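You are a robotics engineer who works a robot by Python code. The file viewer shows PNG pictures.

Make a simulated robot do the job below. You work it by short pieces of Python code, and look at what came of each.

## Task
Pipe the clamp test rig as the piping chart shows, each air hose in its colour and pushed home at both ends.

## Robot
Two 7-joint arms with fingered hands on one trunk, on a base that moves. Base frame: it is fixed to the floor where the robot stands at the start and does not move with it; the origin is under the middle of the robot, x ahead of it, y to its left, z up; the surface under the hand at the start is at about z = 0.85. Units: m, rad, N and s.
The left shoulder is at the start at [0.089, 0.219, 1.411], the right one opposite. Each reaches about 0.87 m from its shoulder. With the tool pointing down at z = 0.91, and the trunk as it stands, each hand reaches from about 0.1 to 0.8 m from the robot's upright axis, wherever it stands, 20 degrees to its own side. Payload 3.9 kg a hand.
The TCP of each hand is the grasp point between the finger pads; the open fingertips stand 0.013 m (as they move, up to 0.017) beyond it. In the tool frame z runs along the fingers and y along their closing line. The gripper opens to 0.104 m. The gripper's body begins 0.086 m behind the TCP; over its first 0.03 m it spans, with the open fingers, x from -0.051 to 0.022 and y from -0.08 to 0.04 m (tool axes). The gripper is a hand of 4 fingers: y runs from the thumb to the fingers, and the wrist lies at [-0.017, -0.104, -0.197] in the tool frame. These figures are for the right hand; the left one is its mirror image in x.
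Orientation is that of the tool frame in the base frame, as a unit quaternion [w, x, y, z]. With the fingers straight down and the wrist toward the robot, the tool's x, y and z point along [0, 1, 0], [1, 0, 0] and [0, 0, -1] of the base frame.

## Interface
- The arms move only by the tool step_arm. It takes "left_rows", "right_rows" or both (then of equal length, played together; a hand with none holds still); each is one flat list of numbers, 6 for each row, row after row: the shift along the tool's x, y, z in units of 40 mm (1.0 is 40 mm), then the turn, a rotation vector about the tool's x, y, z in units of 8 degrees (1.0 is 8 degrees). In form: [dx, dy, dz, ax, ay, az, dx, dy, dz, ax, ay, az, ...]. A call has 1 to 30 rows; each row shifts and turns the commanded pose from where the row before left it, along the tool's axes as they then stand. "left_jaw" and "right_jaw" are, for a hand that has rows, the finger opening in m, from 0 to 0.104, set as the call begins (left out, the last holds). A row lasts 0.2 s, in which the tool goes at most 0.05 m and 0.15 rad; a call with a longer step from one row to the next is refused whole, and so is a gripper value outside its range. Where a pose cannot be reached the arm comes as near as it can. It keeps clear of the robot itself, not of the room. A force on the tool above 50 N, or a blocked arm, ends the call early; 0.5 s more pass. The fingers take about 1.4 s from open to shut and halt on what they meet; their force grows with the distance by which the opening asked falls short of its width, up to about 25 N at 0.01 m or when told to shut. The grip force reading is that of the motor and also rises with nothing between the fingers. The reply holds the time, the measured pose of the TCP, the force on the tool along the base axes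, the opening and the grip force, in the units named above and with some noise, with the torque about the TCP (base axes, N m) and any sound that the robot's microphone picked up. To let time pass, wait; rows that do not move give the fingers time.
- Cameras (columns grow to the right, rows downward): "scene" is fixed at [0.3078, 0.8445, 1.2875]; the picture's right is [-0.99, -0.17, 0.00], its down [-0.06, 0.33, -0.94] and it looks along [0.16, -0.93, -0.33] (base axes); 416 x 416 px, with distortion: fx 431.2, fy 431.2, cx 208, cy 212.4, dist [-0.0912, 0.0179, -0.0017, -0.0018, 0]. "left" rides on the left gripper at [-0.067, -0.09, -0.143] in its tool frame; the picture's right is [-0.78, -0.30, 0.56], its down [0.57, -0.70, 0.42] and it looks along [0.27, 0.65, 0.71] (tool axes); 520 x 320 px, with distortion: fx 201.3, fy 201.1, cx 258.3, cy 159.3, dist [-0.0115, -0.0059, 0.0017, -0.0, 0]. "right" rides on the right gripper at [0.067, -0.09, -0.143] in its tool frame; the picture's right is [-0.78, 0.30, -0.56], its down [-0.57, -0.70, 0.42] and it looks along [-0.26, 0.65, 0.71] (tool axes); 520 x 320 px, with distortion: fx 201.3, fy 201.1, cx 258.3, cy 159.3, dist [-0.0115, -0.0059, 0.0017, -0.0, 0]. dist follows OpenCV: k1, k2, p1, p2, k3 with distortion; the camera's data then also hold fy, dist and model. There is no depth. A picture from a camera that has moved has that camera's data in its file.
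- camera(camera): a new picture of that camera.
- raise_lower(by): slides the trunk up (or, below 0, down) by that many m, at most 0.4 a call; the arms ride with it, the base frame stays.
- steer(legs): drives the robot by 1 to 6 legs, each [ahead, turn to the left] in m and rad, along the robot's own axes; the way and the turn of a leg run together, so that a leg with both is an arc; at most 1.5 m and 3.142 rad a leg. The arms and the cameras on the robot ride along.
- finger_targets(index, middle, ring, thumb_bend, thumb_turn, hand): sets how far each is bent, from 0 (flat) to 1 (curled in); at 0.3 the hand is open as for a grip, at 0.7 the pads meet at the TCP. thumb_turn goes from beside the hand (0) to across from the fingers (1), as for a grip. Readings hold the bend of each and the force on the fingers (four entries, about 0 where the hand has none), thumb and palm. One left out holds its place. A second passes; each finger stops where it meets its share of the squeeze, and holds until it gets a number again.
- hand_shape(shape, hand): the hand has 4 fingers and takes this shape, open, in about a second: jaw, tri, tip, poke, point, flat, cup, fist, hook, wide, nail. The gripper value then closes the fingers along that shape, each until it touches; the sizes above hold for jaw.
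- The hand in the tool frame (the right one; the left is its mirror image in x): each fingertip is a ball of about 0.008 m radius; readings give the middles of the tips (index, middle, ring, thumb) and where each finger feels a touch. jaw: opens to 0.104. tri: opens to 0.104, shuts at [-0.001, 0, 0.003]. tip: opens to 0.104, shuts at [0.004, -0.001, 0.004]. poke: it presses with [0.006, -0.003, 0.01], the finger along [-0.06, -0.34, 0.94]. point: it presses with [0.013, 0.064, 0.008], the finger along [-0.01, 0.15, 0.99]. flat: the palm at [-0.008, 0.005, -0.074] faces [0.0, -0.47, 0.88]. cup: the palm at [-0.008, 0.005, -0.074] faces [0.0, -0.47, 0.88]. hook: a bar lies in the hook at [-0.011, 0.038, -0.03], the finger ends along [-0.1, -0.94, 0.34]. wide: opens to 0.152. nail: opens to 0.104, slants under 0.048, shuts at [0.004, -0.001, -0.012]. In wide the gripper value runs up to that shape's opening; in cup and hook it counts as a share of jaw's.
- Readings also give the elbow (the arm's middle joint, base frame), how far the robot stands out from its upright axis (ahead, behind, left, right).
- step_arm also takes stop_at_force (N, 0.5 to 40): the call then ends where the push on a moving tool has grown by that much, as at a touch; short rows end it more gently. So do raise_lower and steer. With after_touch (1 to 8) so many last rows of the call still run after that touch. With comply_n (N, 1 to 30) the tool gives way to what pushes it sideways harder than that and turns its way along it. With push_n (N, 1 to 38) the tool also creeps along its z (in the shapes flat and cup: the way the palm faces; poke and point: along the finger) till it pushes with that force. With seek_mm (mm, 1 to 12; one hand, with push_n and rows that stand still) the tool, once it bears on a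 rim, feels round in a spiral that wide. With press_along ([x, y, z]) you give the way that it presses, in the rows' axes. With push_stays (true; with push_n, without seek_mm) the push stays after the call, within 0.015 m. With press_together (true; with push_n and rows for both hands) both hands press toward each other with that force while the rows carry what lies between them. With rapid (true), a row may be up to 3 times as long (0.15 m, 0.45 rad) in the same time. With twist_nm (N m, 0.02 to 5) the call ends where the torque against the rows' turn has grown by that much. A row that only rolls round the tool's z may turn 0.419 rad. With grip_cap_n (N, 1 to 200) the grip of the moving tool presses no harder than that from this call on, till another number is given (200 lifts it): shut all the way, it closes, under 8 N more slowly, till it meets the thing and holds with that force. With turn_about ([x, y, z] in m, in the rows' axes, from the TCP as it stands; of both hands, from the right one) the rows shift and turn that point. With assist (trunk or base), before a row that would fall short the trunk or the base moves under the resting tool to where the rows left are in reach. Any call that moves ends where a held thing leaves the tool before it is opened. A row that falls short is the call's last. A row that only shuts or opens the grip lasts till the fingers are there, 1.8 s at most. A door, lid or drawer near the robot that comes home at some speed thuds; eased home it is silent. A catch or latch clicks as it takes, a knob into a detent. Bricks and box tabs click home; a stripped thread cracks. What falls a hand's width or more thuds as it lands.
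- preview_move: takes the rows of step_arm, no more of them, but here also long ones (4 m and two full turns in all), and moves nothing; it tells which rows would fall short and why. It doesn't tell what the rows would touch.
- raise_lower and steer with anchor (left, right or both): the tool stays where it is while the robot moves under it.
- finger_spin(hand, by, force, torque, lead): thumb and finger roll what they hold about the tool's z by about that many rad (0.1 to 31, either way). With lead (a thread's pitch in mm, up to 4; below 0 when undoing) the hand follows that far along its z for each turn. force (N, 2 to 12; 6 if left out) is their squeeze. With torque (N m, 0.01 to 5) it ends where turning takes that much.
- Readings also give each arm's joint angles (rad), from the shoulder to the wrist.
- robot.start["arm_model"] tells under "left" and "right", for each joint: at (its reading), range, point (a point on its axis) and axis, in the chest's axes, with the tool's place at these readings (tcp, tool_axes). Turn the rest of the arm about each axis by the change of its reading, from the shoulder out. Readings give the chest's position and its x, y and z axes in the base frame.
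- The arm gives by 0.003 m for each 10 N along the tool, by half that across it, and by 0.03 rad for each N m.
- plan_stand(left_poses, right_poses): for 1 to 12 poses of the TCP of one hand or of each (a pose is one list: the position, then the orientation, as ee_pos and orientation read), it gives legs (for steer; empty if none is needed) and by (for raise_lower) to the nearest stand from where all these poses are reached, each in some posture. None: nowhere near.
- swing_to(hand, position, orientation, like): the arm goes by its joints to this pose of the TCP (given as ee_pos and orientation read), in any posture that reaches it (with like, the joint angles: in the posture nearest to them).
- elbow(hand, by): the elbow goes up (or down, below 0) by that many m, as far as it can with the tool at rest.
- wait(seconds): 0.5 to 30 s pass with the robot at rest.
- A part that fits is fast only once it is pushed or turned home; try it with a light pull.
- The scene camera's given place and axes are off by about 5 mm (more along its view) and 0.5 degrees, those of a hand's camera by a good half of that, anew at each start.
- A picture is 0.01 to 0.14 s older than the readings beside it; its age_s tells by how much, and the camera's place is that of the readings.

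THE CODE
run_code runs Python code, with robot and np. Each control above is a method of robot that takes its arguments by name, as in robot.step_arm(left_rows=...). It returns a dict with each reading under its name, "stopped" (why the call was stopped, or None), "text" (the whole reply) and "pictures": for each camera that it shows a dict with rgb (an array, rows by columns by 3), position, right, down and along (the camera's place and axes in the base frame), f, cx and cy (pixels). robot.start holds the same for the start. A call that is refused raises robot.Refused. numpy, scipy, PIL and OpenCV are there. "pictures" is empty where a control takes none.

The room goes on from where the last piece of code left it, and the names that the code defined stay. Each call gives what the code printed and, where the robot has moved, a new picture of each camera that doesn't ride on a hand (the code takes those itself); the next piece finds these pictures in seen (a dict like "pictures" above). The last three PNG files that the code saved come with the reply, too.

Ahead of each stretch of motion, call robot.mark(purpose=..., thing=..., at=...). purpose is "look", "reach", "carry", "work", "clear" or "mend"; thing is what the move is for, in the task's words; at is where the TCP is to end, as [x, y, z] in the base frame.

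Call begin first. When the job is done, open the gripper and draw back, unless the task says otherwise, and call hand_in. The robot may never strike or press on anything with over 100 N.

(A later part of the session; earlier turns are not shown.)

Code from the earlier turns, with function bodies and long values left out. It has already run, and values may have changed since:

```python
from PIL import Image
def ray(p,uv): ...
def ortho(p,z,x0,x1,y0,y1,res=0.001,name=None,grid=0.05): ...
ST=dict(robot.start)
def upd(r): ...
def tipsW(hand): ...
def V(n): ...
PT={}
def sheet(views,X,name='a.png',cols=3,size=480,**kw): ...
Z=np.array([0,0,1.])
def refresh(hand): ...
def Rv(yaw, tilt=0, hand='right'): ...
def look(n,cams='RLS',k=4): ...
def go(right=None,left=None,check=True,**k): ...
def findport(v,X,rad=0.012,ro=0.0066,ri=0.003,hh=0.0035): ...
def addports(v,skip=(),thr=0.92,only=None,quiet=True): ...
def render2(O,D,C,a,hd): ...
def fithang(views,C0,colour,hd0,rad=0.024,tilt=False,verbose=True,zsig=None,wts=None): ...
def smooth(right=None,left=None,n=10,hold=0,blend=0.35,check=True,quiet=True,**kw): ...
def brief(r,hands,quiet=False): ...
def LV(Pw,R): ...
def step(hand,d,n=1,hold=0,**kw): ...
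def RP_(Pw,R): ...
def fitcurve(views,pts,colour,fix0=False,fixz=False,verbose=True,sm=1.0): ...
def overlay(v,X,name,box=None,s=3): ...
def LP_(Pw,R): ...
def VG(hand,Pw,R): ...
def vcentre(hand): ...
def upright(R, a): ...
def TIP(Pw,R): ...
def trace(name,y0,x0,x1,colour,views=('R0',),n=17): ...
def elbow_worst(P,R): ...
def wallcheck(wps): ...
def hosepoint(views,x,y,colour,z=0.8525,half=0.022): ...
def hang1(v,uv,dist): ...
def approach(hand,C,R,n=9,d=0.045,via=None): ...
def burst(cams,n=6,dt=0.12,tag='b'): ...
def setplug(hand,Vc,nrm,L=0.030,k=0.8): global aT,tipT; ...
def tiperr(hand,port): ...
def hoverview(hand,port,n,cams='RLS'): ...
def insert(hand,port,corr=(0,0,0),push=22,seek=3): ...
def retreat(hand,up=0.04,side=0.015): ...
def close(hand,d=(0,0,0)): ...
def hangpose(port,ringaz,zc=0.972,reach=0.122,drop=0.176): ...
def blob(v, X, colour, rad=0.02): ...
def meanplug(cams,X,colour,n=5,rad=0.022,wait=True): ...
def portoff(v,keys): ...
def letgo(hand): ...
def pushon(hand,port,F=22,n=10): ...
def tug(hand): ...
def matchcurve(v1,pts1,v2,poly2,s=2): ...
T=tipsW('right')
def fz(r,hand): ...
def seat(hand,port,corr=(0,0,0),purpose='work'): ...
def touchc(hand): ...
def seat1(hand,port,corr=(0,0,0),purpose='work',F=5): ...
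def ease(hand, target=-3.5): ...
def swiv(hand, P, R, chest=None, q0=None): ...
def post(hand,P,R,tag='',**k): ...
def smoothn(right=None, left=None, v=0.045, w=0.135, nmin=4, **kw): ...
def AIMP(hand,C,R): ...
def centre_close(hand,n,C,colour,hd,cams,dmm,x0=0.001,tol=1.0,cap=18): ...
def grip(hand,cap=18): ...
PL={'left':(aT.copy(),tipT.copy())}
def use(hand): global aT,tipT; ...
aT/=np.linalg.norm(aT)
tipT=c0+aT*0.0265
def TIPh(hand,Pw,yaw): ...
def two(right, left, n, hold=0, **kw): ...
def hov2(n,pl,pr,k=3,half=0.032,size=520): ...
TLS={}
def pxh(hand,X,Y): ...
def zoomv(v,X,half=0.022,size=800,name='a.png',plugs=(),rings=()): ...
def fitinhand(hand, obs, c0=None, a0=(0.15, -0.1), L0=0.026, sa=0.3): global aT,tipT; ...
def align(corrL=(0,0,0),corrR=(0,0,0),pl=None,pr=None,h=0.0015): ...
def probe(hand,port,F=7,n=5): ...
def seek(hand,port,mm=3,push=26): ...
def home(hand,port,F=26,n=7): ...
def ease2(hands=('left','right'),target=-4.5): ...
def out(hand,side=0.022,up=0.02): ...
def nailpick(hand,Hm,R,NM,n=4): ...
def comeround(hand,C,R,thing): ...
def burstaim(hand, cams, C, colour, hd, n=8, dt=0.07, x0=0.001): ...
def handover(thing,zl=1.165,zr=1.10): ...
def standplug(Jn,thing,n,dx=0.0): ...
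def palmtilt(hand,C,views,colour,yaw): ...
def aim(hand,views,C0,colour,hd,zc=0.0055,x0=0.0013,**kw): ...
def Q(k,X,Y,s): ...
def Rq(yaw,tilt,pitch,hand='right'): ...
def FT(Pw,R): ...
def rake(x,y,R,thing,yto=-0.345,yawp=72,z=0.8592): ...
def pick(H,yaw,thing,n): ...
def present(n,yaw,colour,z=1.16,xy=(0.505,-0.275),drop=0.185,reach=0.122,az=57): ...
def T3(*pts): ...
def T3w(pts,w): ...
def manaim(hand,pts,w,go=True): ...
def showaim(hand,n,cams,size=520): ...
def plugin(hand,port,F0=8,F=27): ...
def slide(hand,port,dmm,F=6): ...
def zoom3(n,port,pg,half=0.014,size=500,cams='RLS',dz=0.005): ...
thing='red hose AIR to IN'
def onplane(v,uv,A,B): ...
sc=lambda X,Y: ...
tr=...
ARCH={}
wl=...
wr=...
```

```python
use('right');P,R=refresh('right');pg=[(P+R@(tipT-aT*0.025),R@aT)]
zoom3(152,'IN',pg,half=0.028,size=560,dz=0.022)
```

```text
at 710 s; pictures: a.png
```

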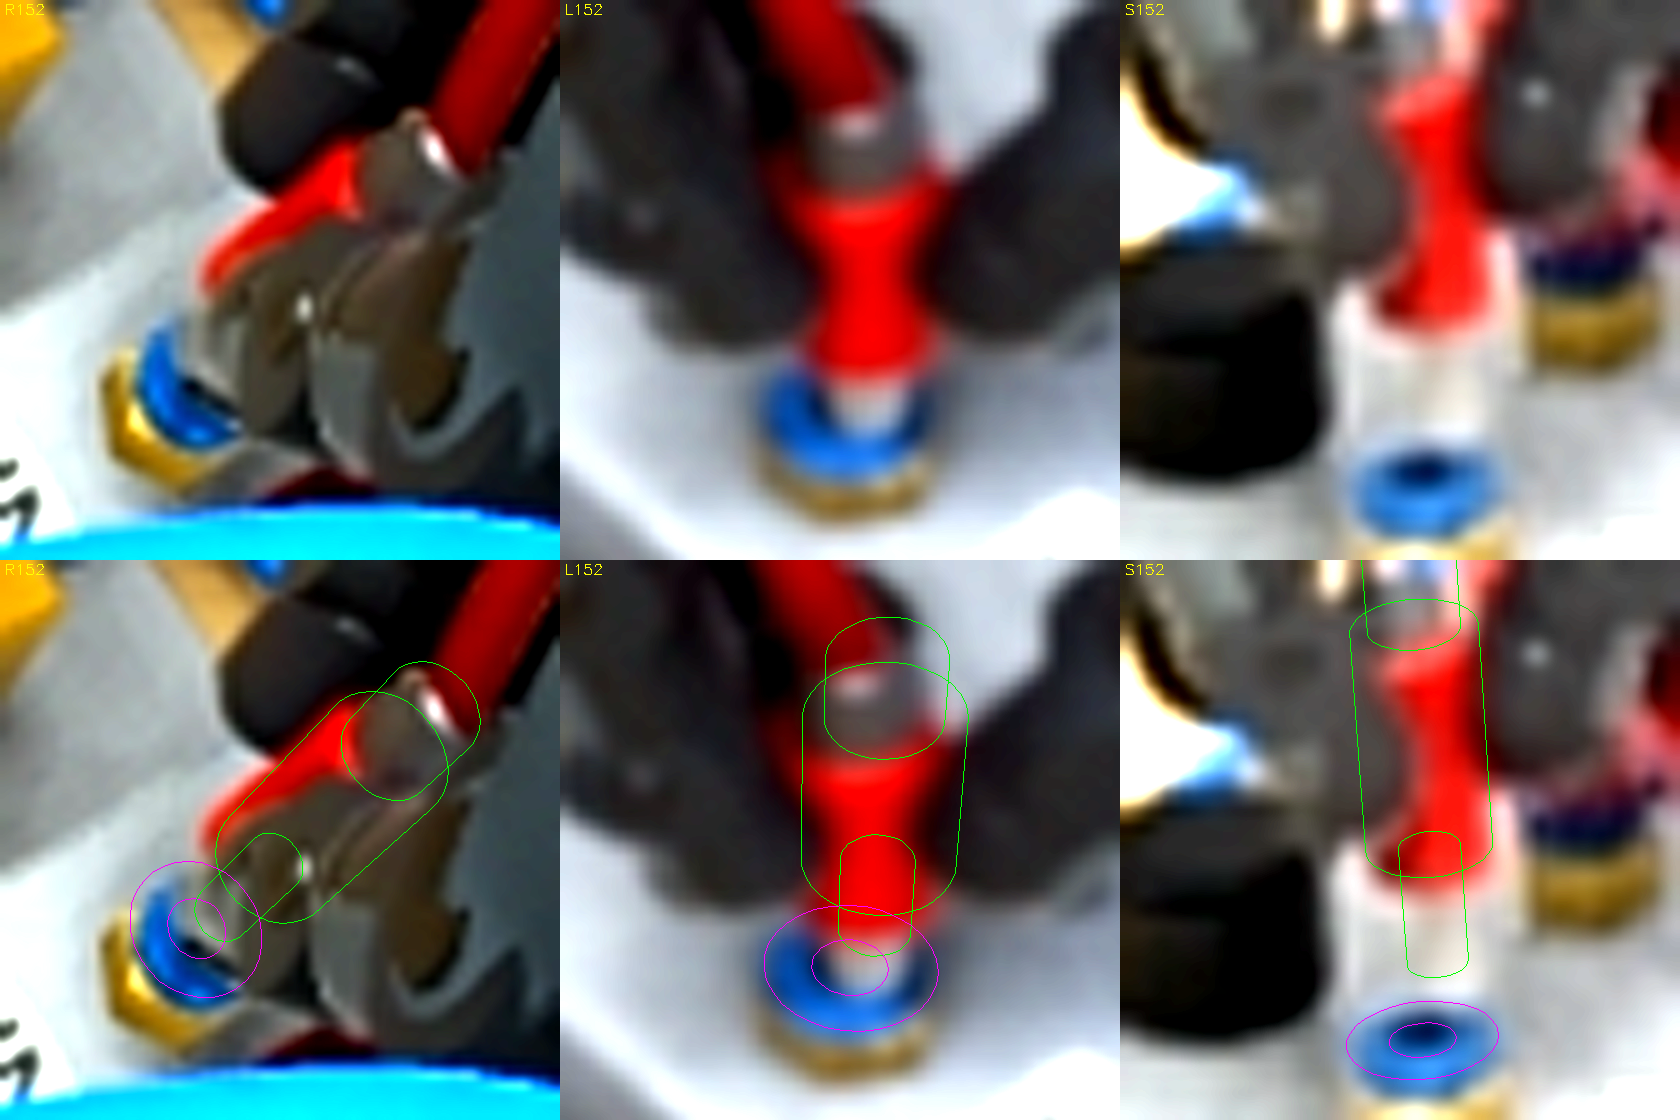

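```python
def q3(c,X,Y,s):
    i='RLS'.index(c);sz=TLS[c][0][4];return (*pxh(c,X-i*sz,Y%sz),s)
fitinhand('right',[q3('L',868,408,0.0),q3('L',871,335,0.0125),q3('L',860,100,0.047),q3('S',1430,306,0.0125),q3('S',1422,82,0.0375),q3('R',215,243,'e'),q3('R',325,147,'e'),q3('R',445,162,0.047)],a0=(-0.16,-0.07),L0=0.026)
use('right');print((tiperr('right','IN')*1000).round(1),R@aT);pg=[(P+R@(tipT-aT*0.025),R@aT)]
zoom3(152,'IN',pg,half=0.028,size=560,dz=0.022)
```

```text
c0 [0.1 2.  4.5] x [-0.06 -0.1  27.24 -0.14 -0.55] res [-0.1  0.3 -0.2 -0.2  1.9 -0.8  0.4  1.6 -1.6  0.4  0.2  1.1 -0.5 -1.9] tip [-1.6 -1.2 31.5]
[-3.6  1.9  6.3] [-0.0784  0.074  -0.9942]
at 710 s; pictures: a.png
```

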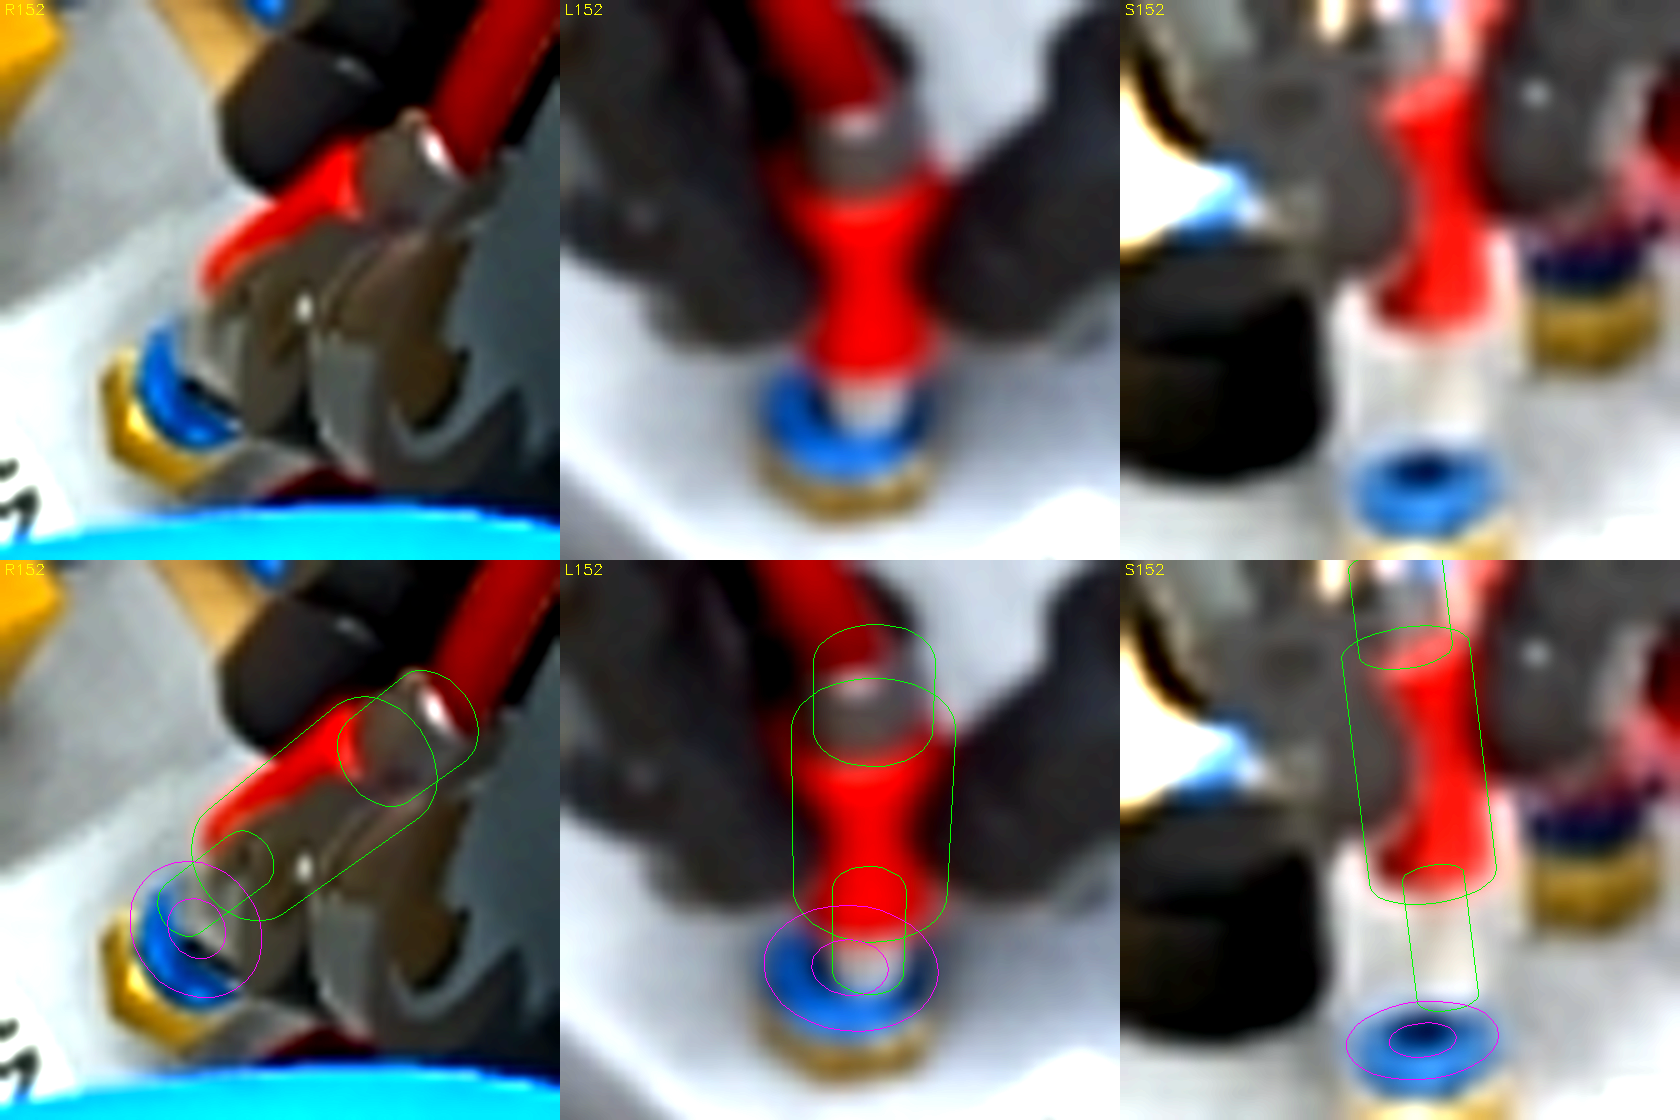

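```python
a=np.array([-0.095,-0.09,1]);a/=np.linalg.norm(a);PL['right']=(a,np.array([-0.0026,-0.0011,0.0310]))
robot.mark(purpose='carry',thing='second plug of the '+thing,at=[float(x) for x in TIPh('right',PT['IN']+Z*0.002,30)[0]])
align(pr='IN',h=0.002);look(153,'RLS',3);use('right');P,R=refresh('right');pg=[(P+R@(tipT-aT*0.025),R@aT)]
zoom3(153,'IN',pg,half=0.022,size=560,dz=0.014)
```

```text
right tip-port mm [-1.5  1.1  2.5]
at 711 s; pictures: scene, a.png
```

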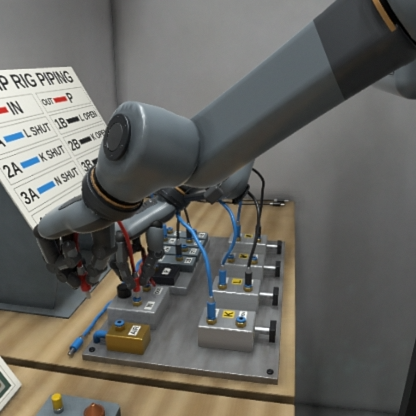

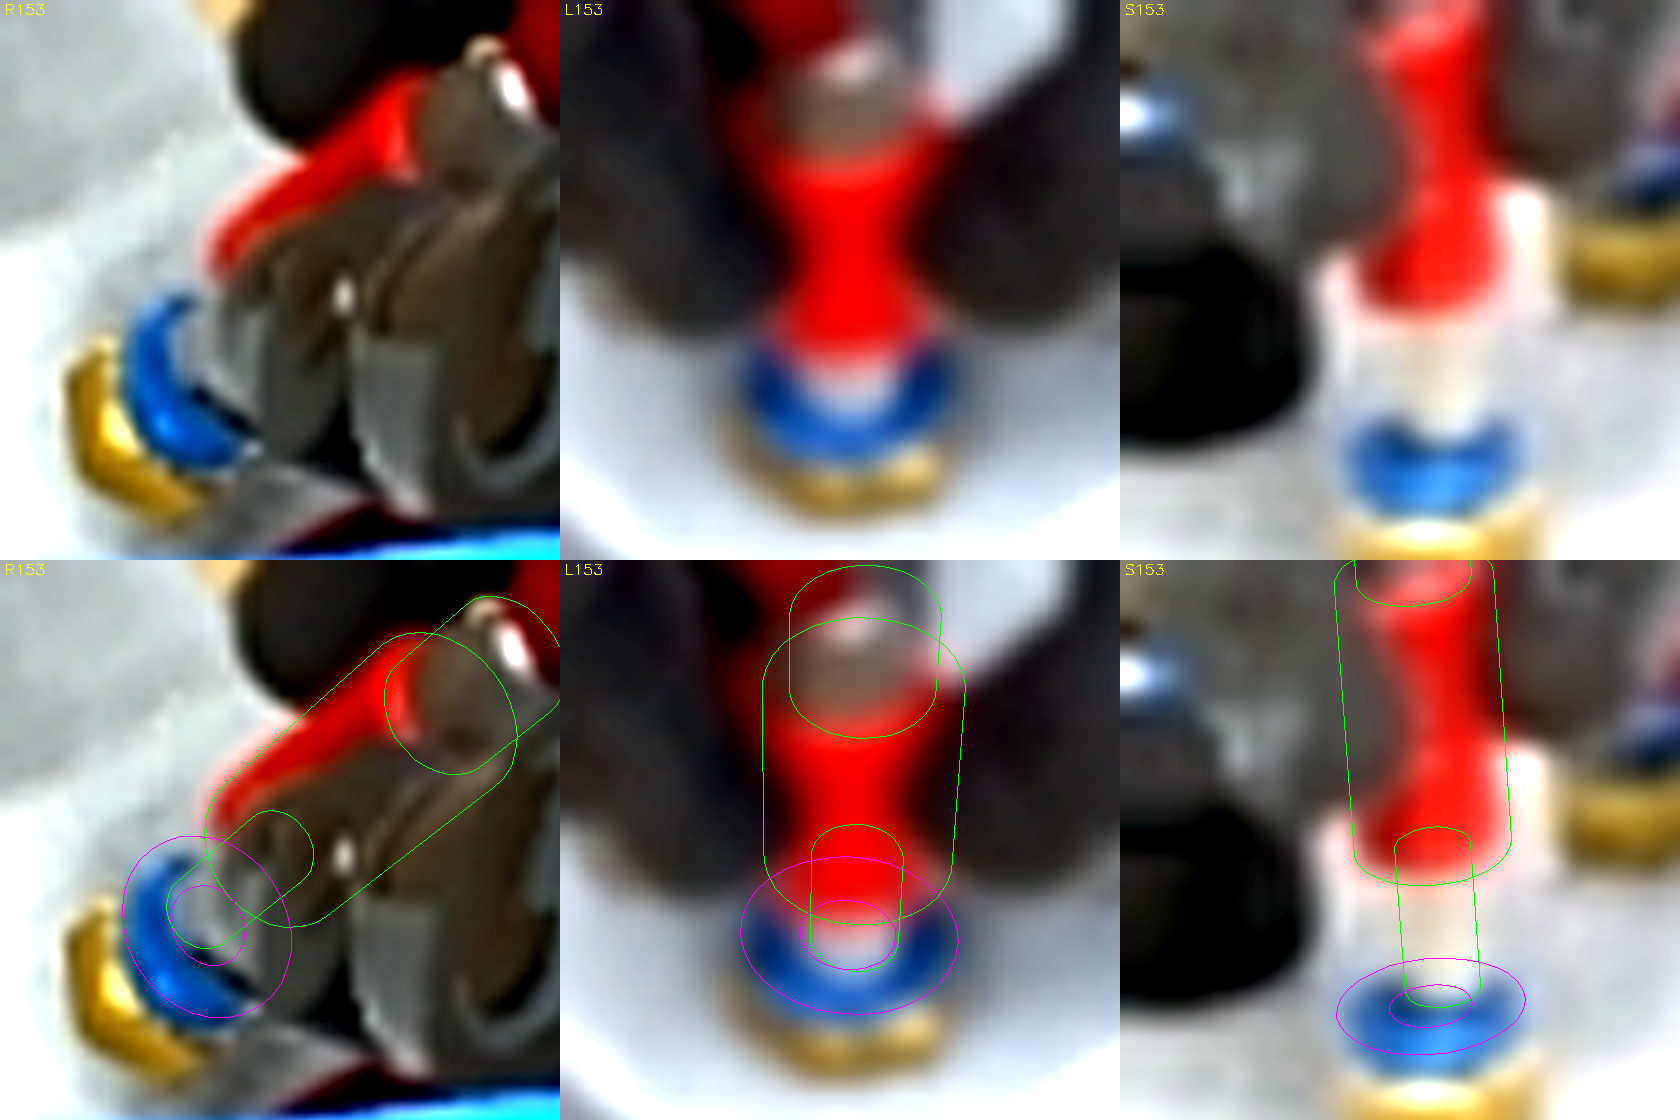

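```python
step('right',[0.0014,-0.0012,-0.0008],n=1,hold=1);print((tiperr('right','IN')*1000).round(1));ok=plugin('right','IN');print(ok)
```

```text
712.1 right [0.526, 0.2415, 0.9444] F [-0.9, 1.5, 1.7] open 0.0008 grip 17.9 ff [11.8, 11.2, 0.0, 0.0, 17.5, 0.0]
[0.4 0.4 1.7]
  713.5 right [0.527, 0.2406, 0.9373] F [-0.9, 0.6, 6.5] open 0.0008 grip 17.5 ff [12.1, 13.1, 0.1, 0.0, 18.6, 0.1]
  dt 1.4 tip-port mm [ 2.2  1.4 -4.7]
   mean F [-0.4, 0.38, 4.18] touch centre [-0.4  1.7  5.2]
  >> ['heard: snap']
  715.1 right [0.5257, 0.2413, 0.927] F [-0.5, -4.6, 25.9] open 0.0011 grip 18.4 ff [14.1, 19.2, 0.0, 0.0, 24.0, 0.1]
  tip-port mm [  0.8  -0.5 -15.3]
True
at 715 s; pictures: scene
```

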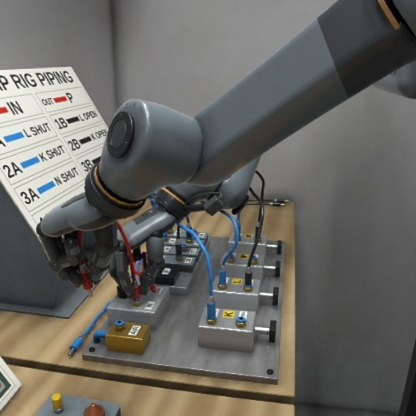

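```python
ok=ease2(('right',));print(ok)
if ok:
    robot.mark(purpose='clear',thing='plug in IN',at=[0.548,0.222,1.06])
    r=upd(robot.step_arm(right_rows=[0]*6,right_jaw=0.026));brief(r,('right',))
    Rk=Rq(-25,30,25)
    wr=[out('right',0.006,0.028),VG('right',[0.546,0.222,1.06],Rv(30,-6)),VG('right',[0.588,0.11,1.115],Rv(28,-2)),VG('right',[0.598,-0.04,1.105],Rv(24,4)),VG('right',[0.59,-0.215,1.02],Rq(5,19,12)),FT([0.538,-0.475,0.895],Rk)]
    wl=[TIPh('left',p,-10) for p in([0.542,0.388,0.995],[0.542,0.385,0.993],[0.538,0.345,0.968],PT['AIR']+[0,0.002,0.02],PT['AIR']+Z*0.008,PT['AIR']+Z*0.008)]
    two(wr,wl,30,dur=[0.45,1.0,1.0,1.1,1.45,1.9],dry=True)
```

```text
right up 11.5 F 4.8 z 0.9294
   right up 5.1 F -3.2 z 0.9298
True
  717.8 right [0.5264, 0.241, 0.9305] F [-1.2, 1.0, 1.3] open 0.0288 grip 0.0 ff [0.0, 0.0, 0.0, 0.0, 0.0, 0.0]
   right max step 0.042 0.111
   worst elbow -0.44
   left max step 0.017 0.003
   plug distance [0.18 0.17 0.16 0.23 0.31 0.4  0.48 0.57 0.66 0.75]
every row is in reach
left fingertips at the last pose, as now bent (base frame): [[0.54, 0.295, 0.941], [0.542, 0.314, 0.938], [0.529, 0.346, 1.001], [0.524, 0.306, 0.94]]
right fingertips at the last pose, as now bent (base frame): [[0.513, -0.456, 0.907], [0.505, -0.471, 0.917], [0.511, -0.457, 0.983], [0.476, -0.435, 0.93]]
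at 718 s; pictures: scene
```

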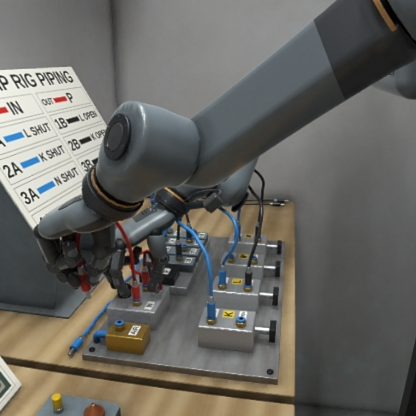

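```python
look(154,'RLS',2);X=np.array([0.52,0.19,0.99]);sheet(['R154','L154','S154'],X,size=560,half=0.10,gain=1.5)
```

```text
at 718 s; pictures: a.png
```

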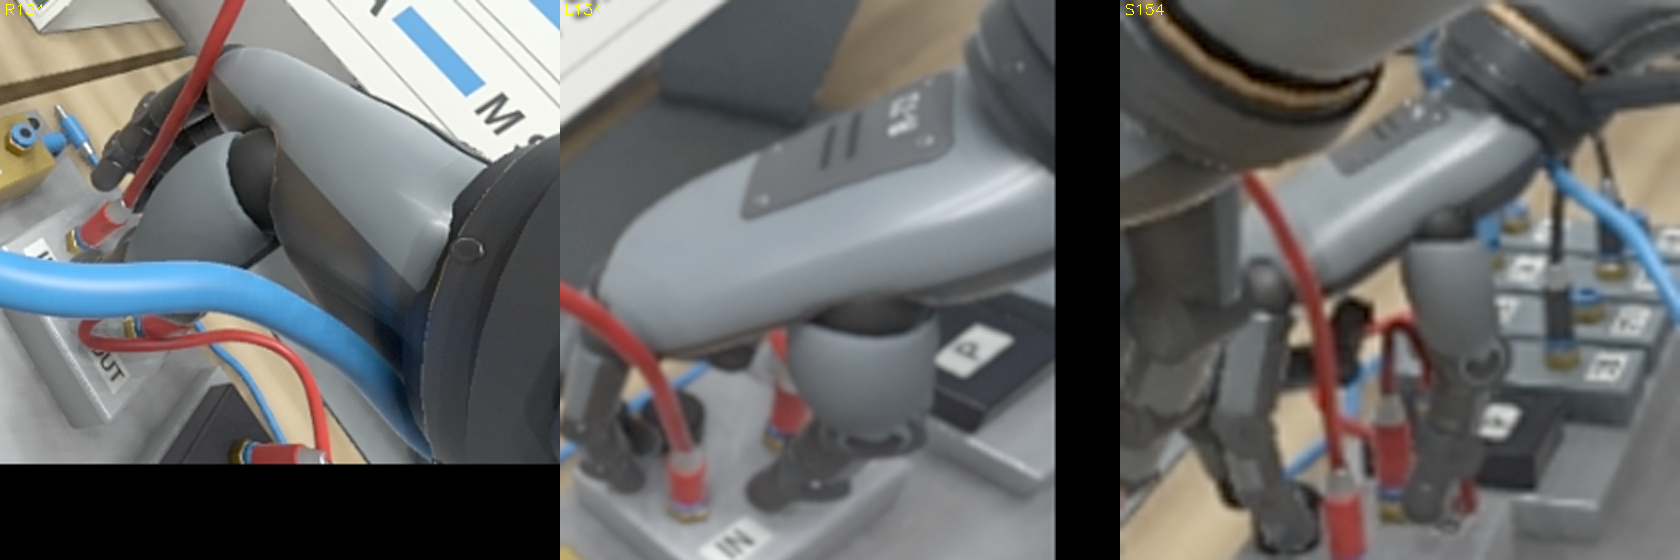

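```python
robot.mark(purpose='carry',thing='first plug of the '+thing+' to AIR, while the right hand draws back',at=[float(x) for x in wl[-1][0]])
r=two(wr,wl,30,dur=[0.45,1.0,1.0,1.1,1.45,1.9])
r=upd(robot.hand_shape(shape='nail',hand='right'));brief(r,('right',));print(ST['stands out'])
hov2(155,'AIR',None)
```

```text
right max step 0.042 0.111
   worst elbow -0.44
   left max step 0.017 0.003
   plug distance [0.18 0.17 0.16 0.23 0.31 0.4  0.48 0.57 0.66 0.75]
  ELBOW near wall 0.516
  724.1 right [0.4969, -0.4502, 0.9216] F [0.3, 0.4, 0.1] open 0.0265 grip 0.0 ff [0.0, 0.0, 0.0, 0.0, 0.0, 0.1]
  724.1 left [0.5314, 0.3065, 0.9439] F [0.4, 0.7, -0.2] open 0.0034 grip 18.3 ff [12.6, 15.3, 0.0, 0.0, 16.1, 0.0]
   err right [ 3.4 -0.2 -3.3]
   err left [ 0.7 -0.9  0.9]
  ELBOW near wall 0.516
  725.0 right [0.4971, -0.4503, 0.9215] F [-0.4, -0.9, -0.8] open 0.0927 grip 0.1 ff [0.0, 0.0, 0.0, 0.1, 0.1, 0.0]
[0.583, 0.235, 0.556, 0.516]
left tip-port mm [ 0.8 -1.1  9.1] touch centre [1.5 3.1 3.4] [12.4, 15.2, 0.0, 0.0, 16.0, 0.0]
at 725 s; pictures: scene, a.png
```

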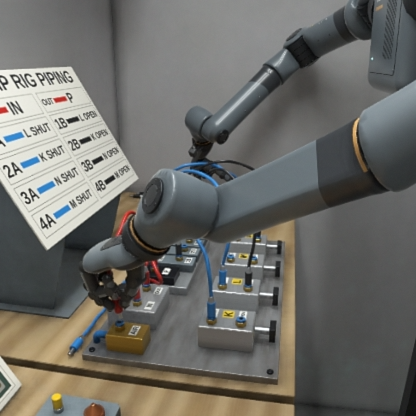

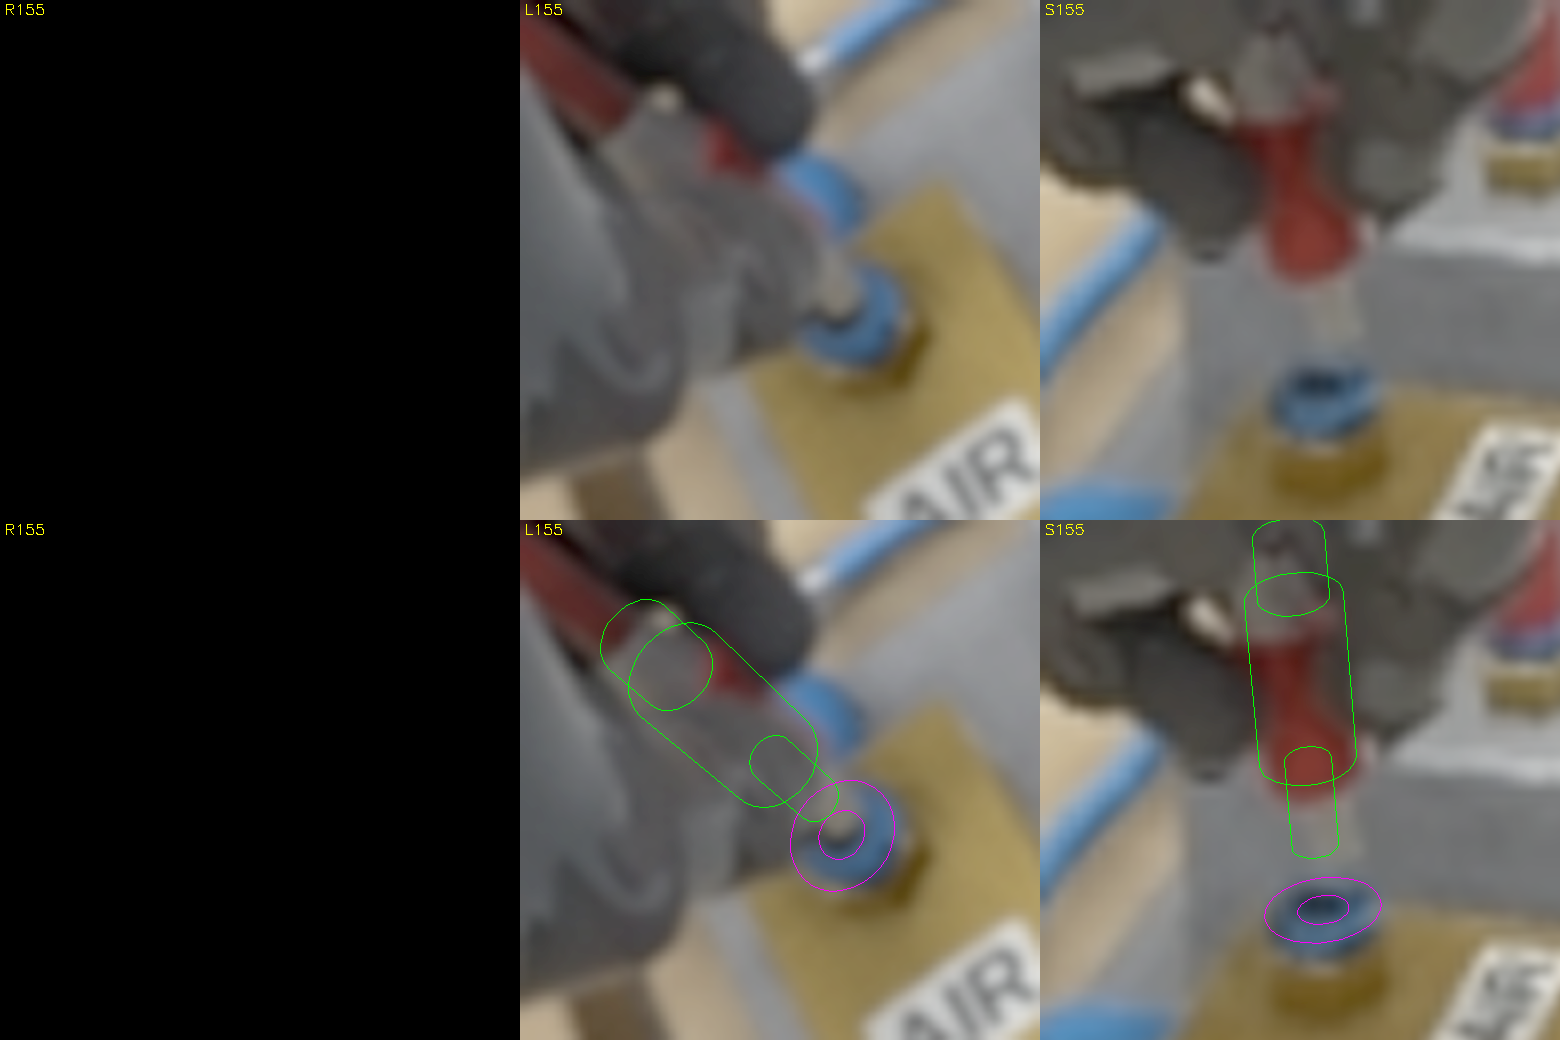

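```python
use('left');P,R=refresh('left');pg=[(P+R@(tipT-aT*0.025),R@aT)]
zoom3(155,'AIR',pg,half=0.03,size=640,dz=0.024,cams='LS')
```

```text
at 725 s; pictures: a.png
```

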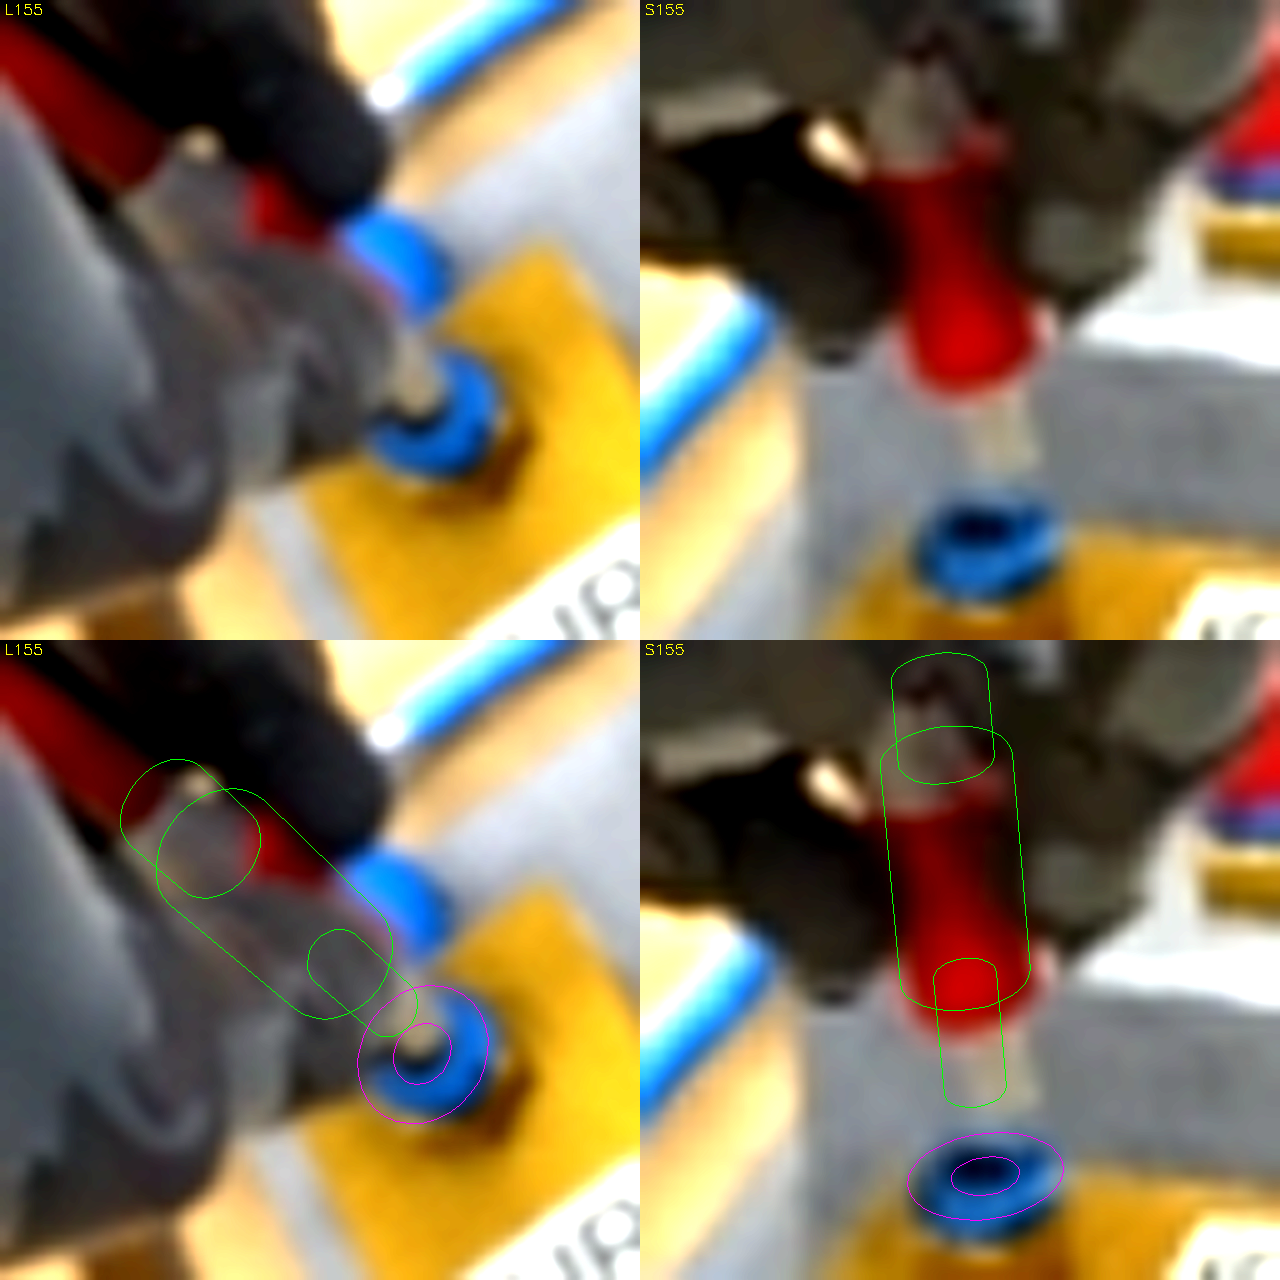

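```python
def q2(c,X,Y,s,cams='LS'):
    i=cams.index(c);sz=TLS[c][0][4];return (*pxh(c,X-i*sz,Y%sz),s)
fitinhand('left',[q2('L',412,383,0.0),q2('L',162,177,0.047),q2('L',385,290,'e'),q2('L',277,180,'e'),q2('S',1003,457,0.0),q2('S',975,350,0.0125),q2('S',932,138,0.0375),q2('S',920,60,0.047)],a0=(0.15,-0.12),L0=0.028)
use('left');print((tiperr('left','AIR')*1000).round(1),R@aT);pg=[(P+R@(tipT-aT*0.025),R@aT)]
zoom3(155,'AIR',pg,half=0.03,size=560,dz=0.024,cams='LS')
```

```text
c0 [1.5 3.1 3.4] x [ 0.1  -0.13 28.87  0.45 -0.48] res [ 0.2  0.2 -0.9 -0.8 -1.4  0.3 -0.7  0.9  0.3  0.9  0.8  0.1  0.5 -0.7] tip [ 4.7 -1.2 31.9]
[-0.9 -1.9  7. ] [-0.0556 -0.0458 -0.9974]
at 725 s; pictures: a.png
```

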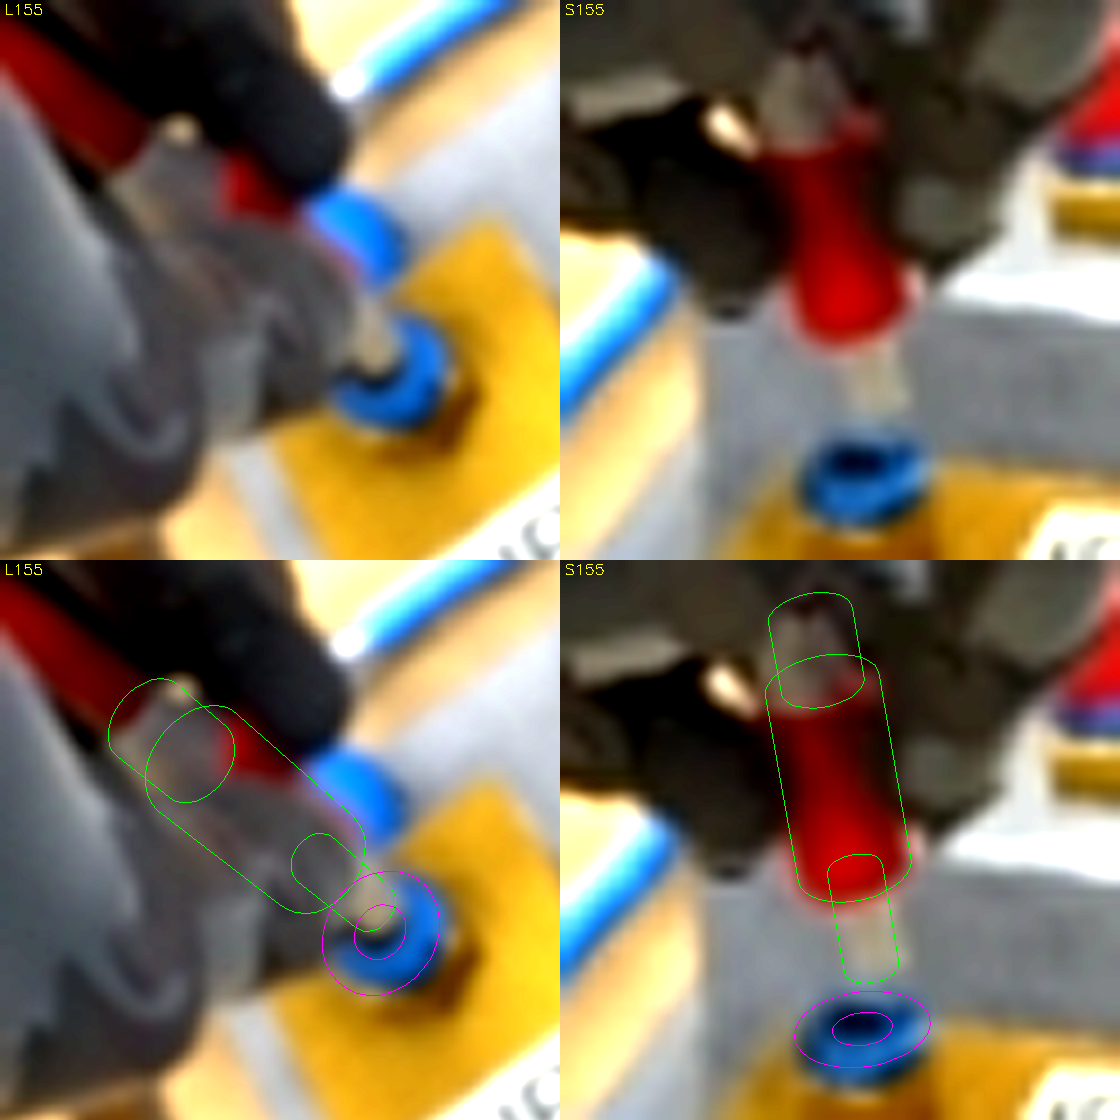

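```python
align(corrL=(-0.7,0,0),pl='AIR',h=0.002);look(156,'LS',3);use('left');P,R=refresh('left');pg=[(P+R@(tipT-aT*0.025),R@aT)]
zoom3(156,'AIR',pg,half=0.02,size=500,dz=0.012,cams='LS')
```

```text
ELBOW near wall 0.516
   left tip-port mm [-0.7 -0.1  2.7]
at 726 s; pictures: scene, a.png
```

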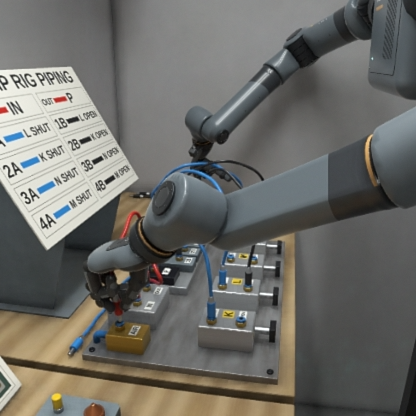

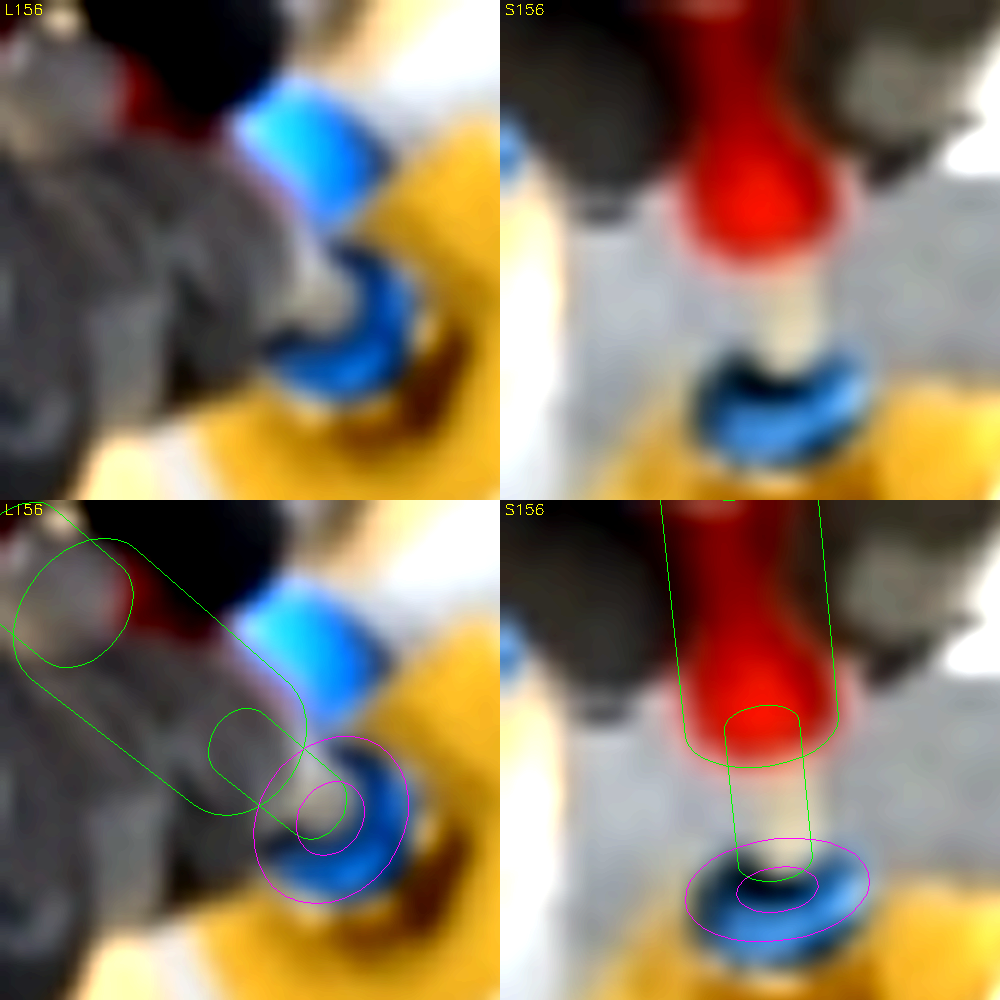

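```python
ok=plugin('left','AIR');print(ok)
```

```text
ELBOW near wall 0.517
  727.2 left [0.5321, 0.3063, 0.9328] F [0.2, 1.8, 6.6] open 0.0035 grip 17.9 ff [12.9, 16.4, 0.1, 0.0, 17.0, 0.1]
  dt 1.2 tip-port mm [ 0.7 -0.2 -4. ]
   mean F [0.93, 0.71, 3.4] touch centre [1.5 3.3 4. ]
  >> ['heard: snap']
  ELBOW near wall 0.518
  728.9 left [0.5318, 0.3059, 0.9213] F [-2.9, 2.9, 22.4] open 0.0045 grip 18.3 ff [12.9, 18.0, 0.1, 0.0, 22.7, 0.0]
  tip-port mm [  0.9   0.3 -14. ]
True
at 729 s; pictures: scene
```

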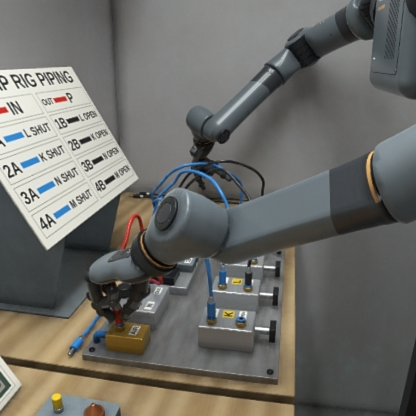

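```python
ok=ease2(('left',));print(ok)
if ok:
    robot.mark(purpose='clear',thing='plug in AIR',at=[0.53,0.33,1.10])
    r=upd(robot.step_arm(left_rows=[0]*6,left_jaw=0.026));brief(r,('left',))
look(157,'RL',2);print(tipsW('right'))
ortho(V('R157'),0.8525,0.28,0.80,-0.55,-0.30,res=0.0006,name='a.png');Image.fromarray(np.vstack([V('R157')['rgb'],V('L157')['rgb']])).resize((1040,1280),Image.BICUBIC).save('b.png')
```

```text
ELBOW near wall 0.517
   left up 11.2 F 7.0 z 0.9228
  ELBOW near wall 0.516
   left up 8.2 F -6.4 z 0.9235
True
  ELBOW near wall 0.516
  732.5 left [0.5313, 0.3066, 0.9245] F [0.4, 0.6, 0.6] open 0.0256 grip 0.0 ff [0.1, 0.0, 0.1, 0.1, 0.1, 0.2]
[[ 0.543  -0.4751  0.893 ]
 [ 0.5165 -0.4455  0.9633]
 [ 0.5127 -0.4575  0.9815]
 [ 0.4525 -0.4158  0.9433]]
at 733 s; pictures: scene, a.png, b.png
```

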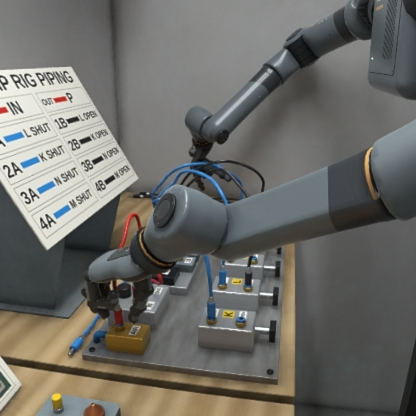

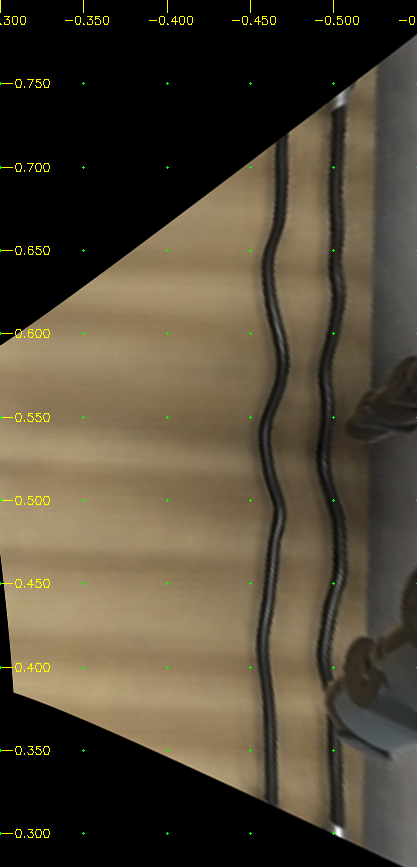

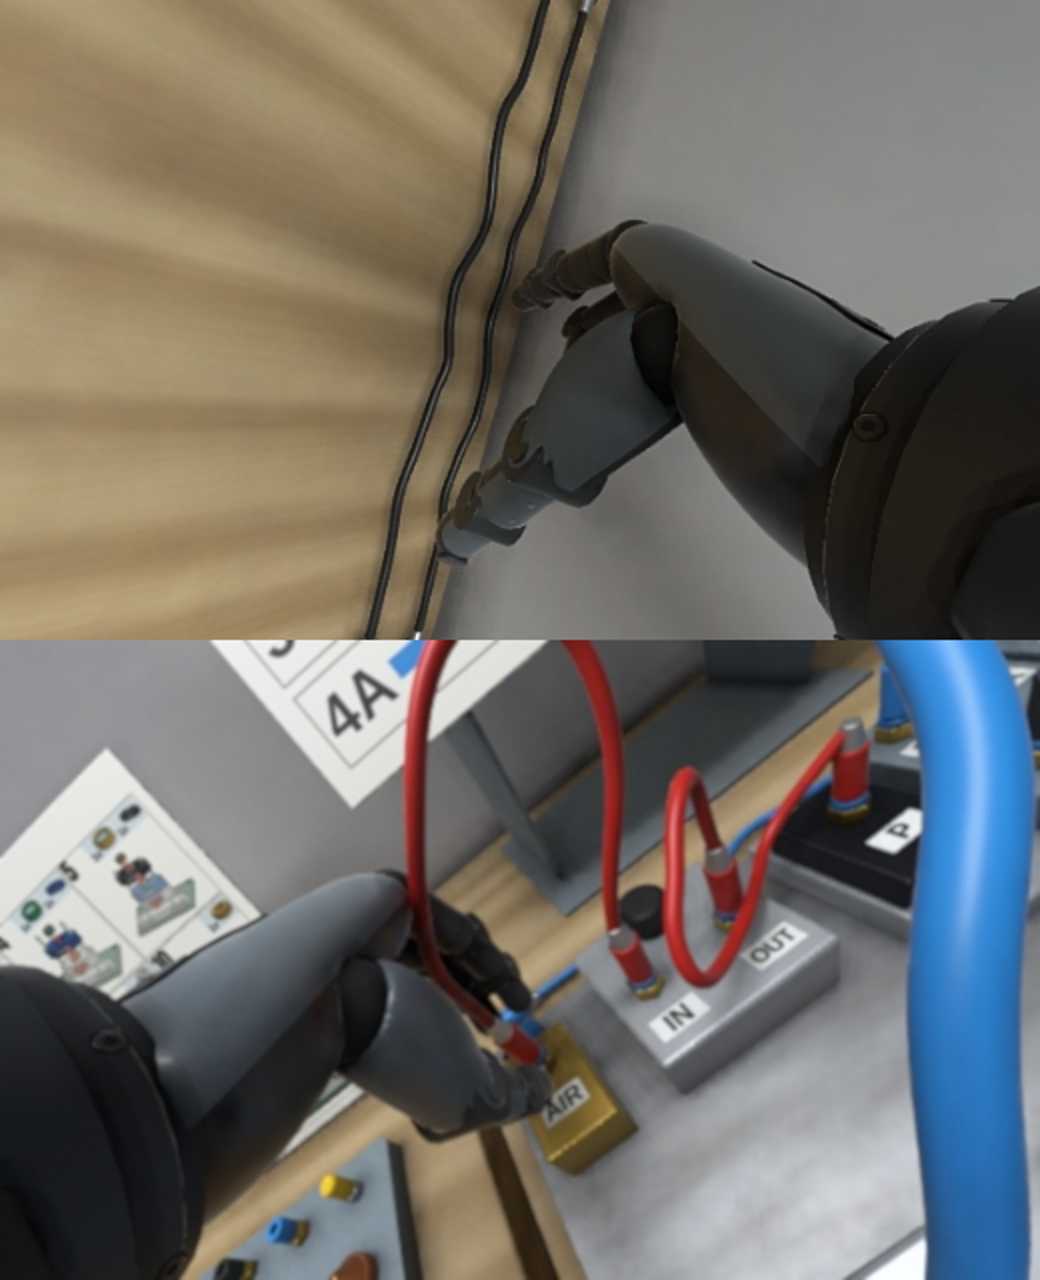

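```python
thing='black hose 2B to K OPEN'
wl=[out('left',0.02,0.025),VG('left',[0.535,0.34,1.10],Rv(-12,-6,'left')),VG('left',[0.545,0.22,1.17],Rv(-17,-5,'left')),VG('left',[0.545,-0.06,1.165],Rv(-18,-6,'left'))]
x,y,z=0.54,-0.476,0.8592
smoothn(right=[FT([x,y,z],Rk)],left=wl,v=0.045);print('  tip',tipsW('right')[0],ST['right_force'],ST['stands out'][3])
T=tipsW('right')[0];assert abs(T[2]-z)<0.0015 and abs(T[1]-y)<0.004
yto=-0.345
robot.mark(purpose='work',thing=thing+' drawn away from the wall',at=[float(v) for v in FT([x,yto,z],Rk)[0]])
smoothn(right=[FT([x,yto,z],Rk)],v=0.03)
look(158,'RL',2);ortho(V('R158'),0.8525,0.28,0.80,-0.52,-0.22,res=0.0006,name='a.png')
Image.fromarray(V('L158')['rgb']).resize((1040,640),Image.BICUBIC).save('b.png')
```

```text
rows 27
  tip [ 0.5421 -0.4771  0.8611] [0.2, 0.1, 0.3] 0.504
Traceback (most recent call last):
  File "code248", line 5, in <module>
    T=tipsW('right')[0];assert abs(T[2]-z)<0.0015 and abs(T[1]-y)<0.004
                               ^^^^^^^^^^^^^^^^^^^^^^^^^^^^^^^^^^^^^^^^
AssertionError
at 738 s; pictures: scene
```

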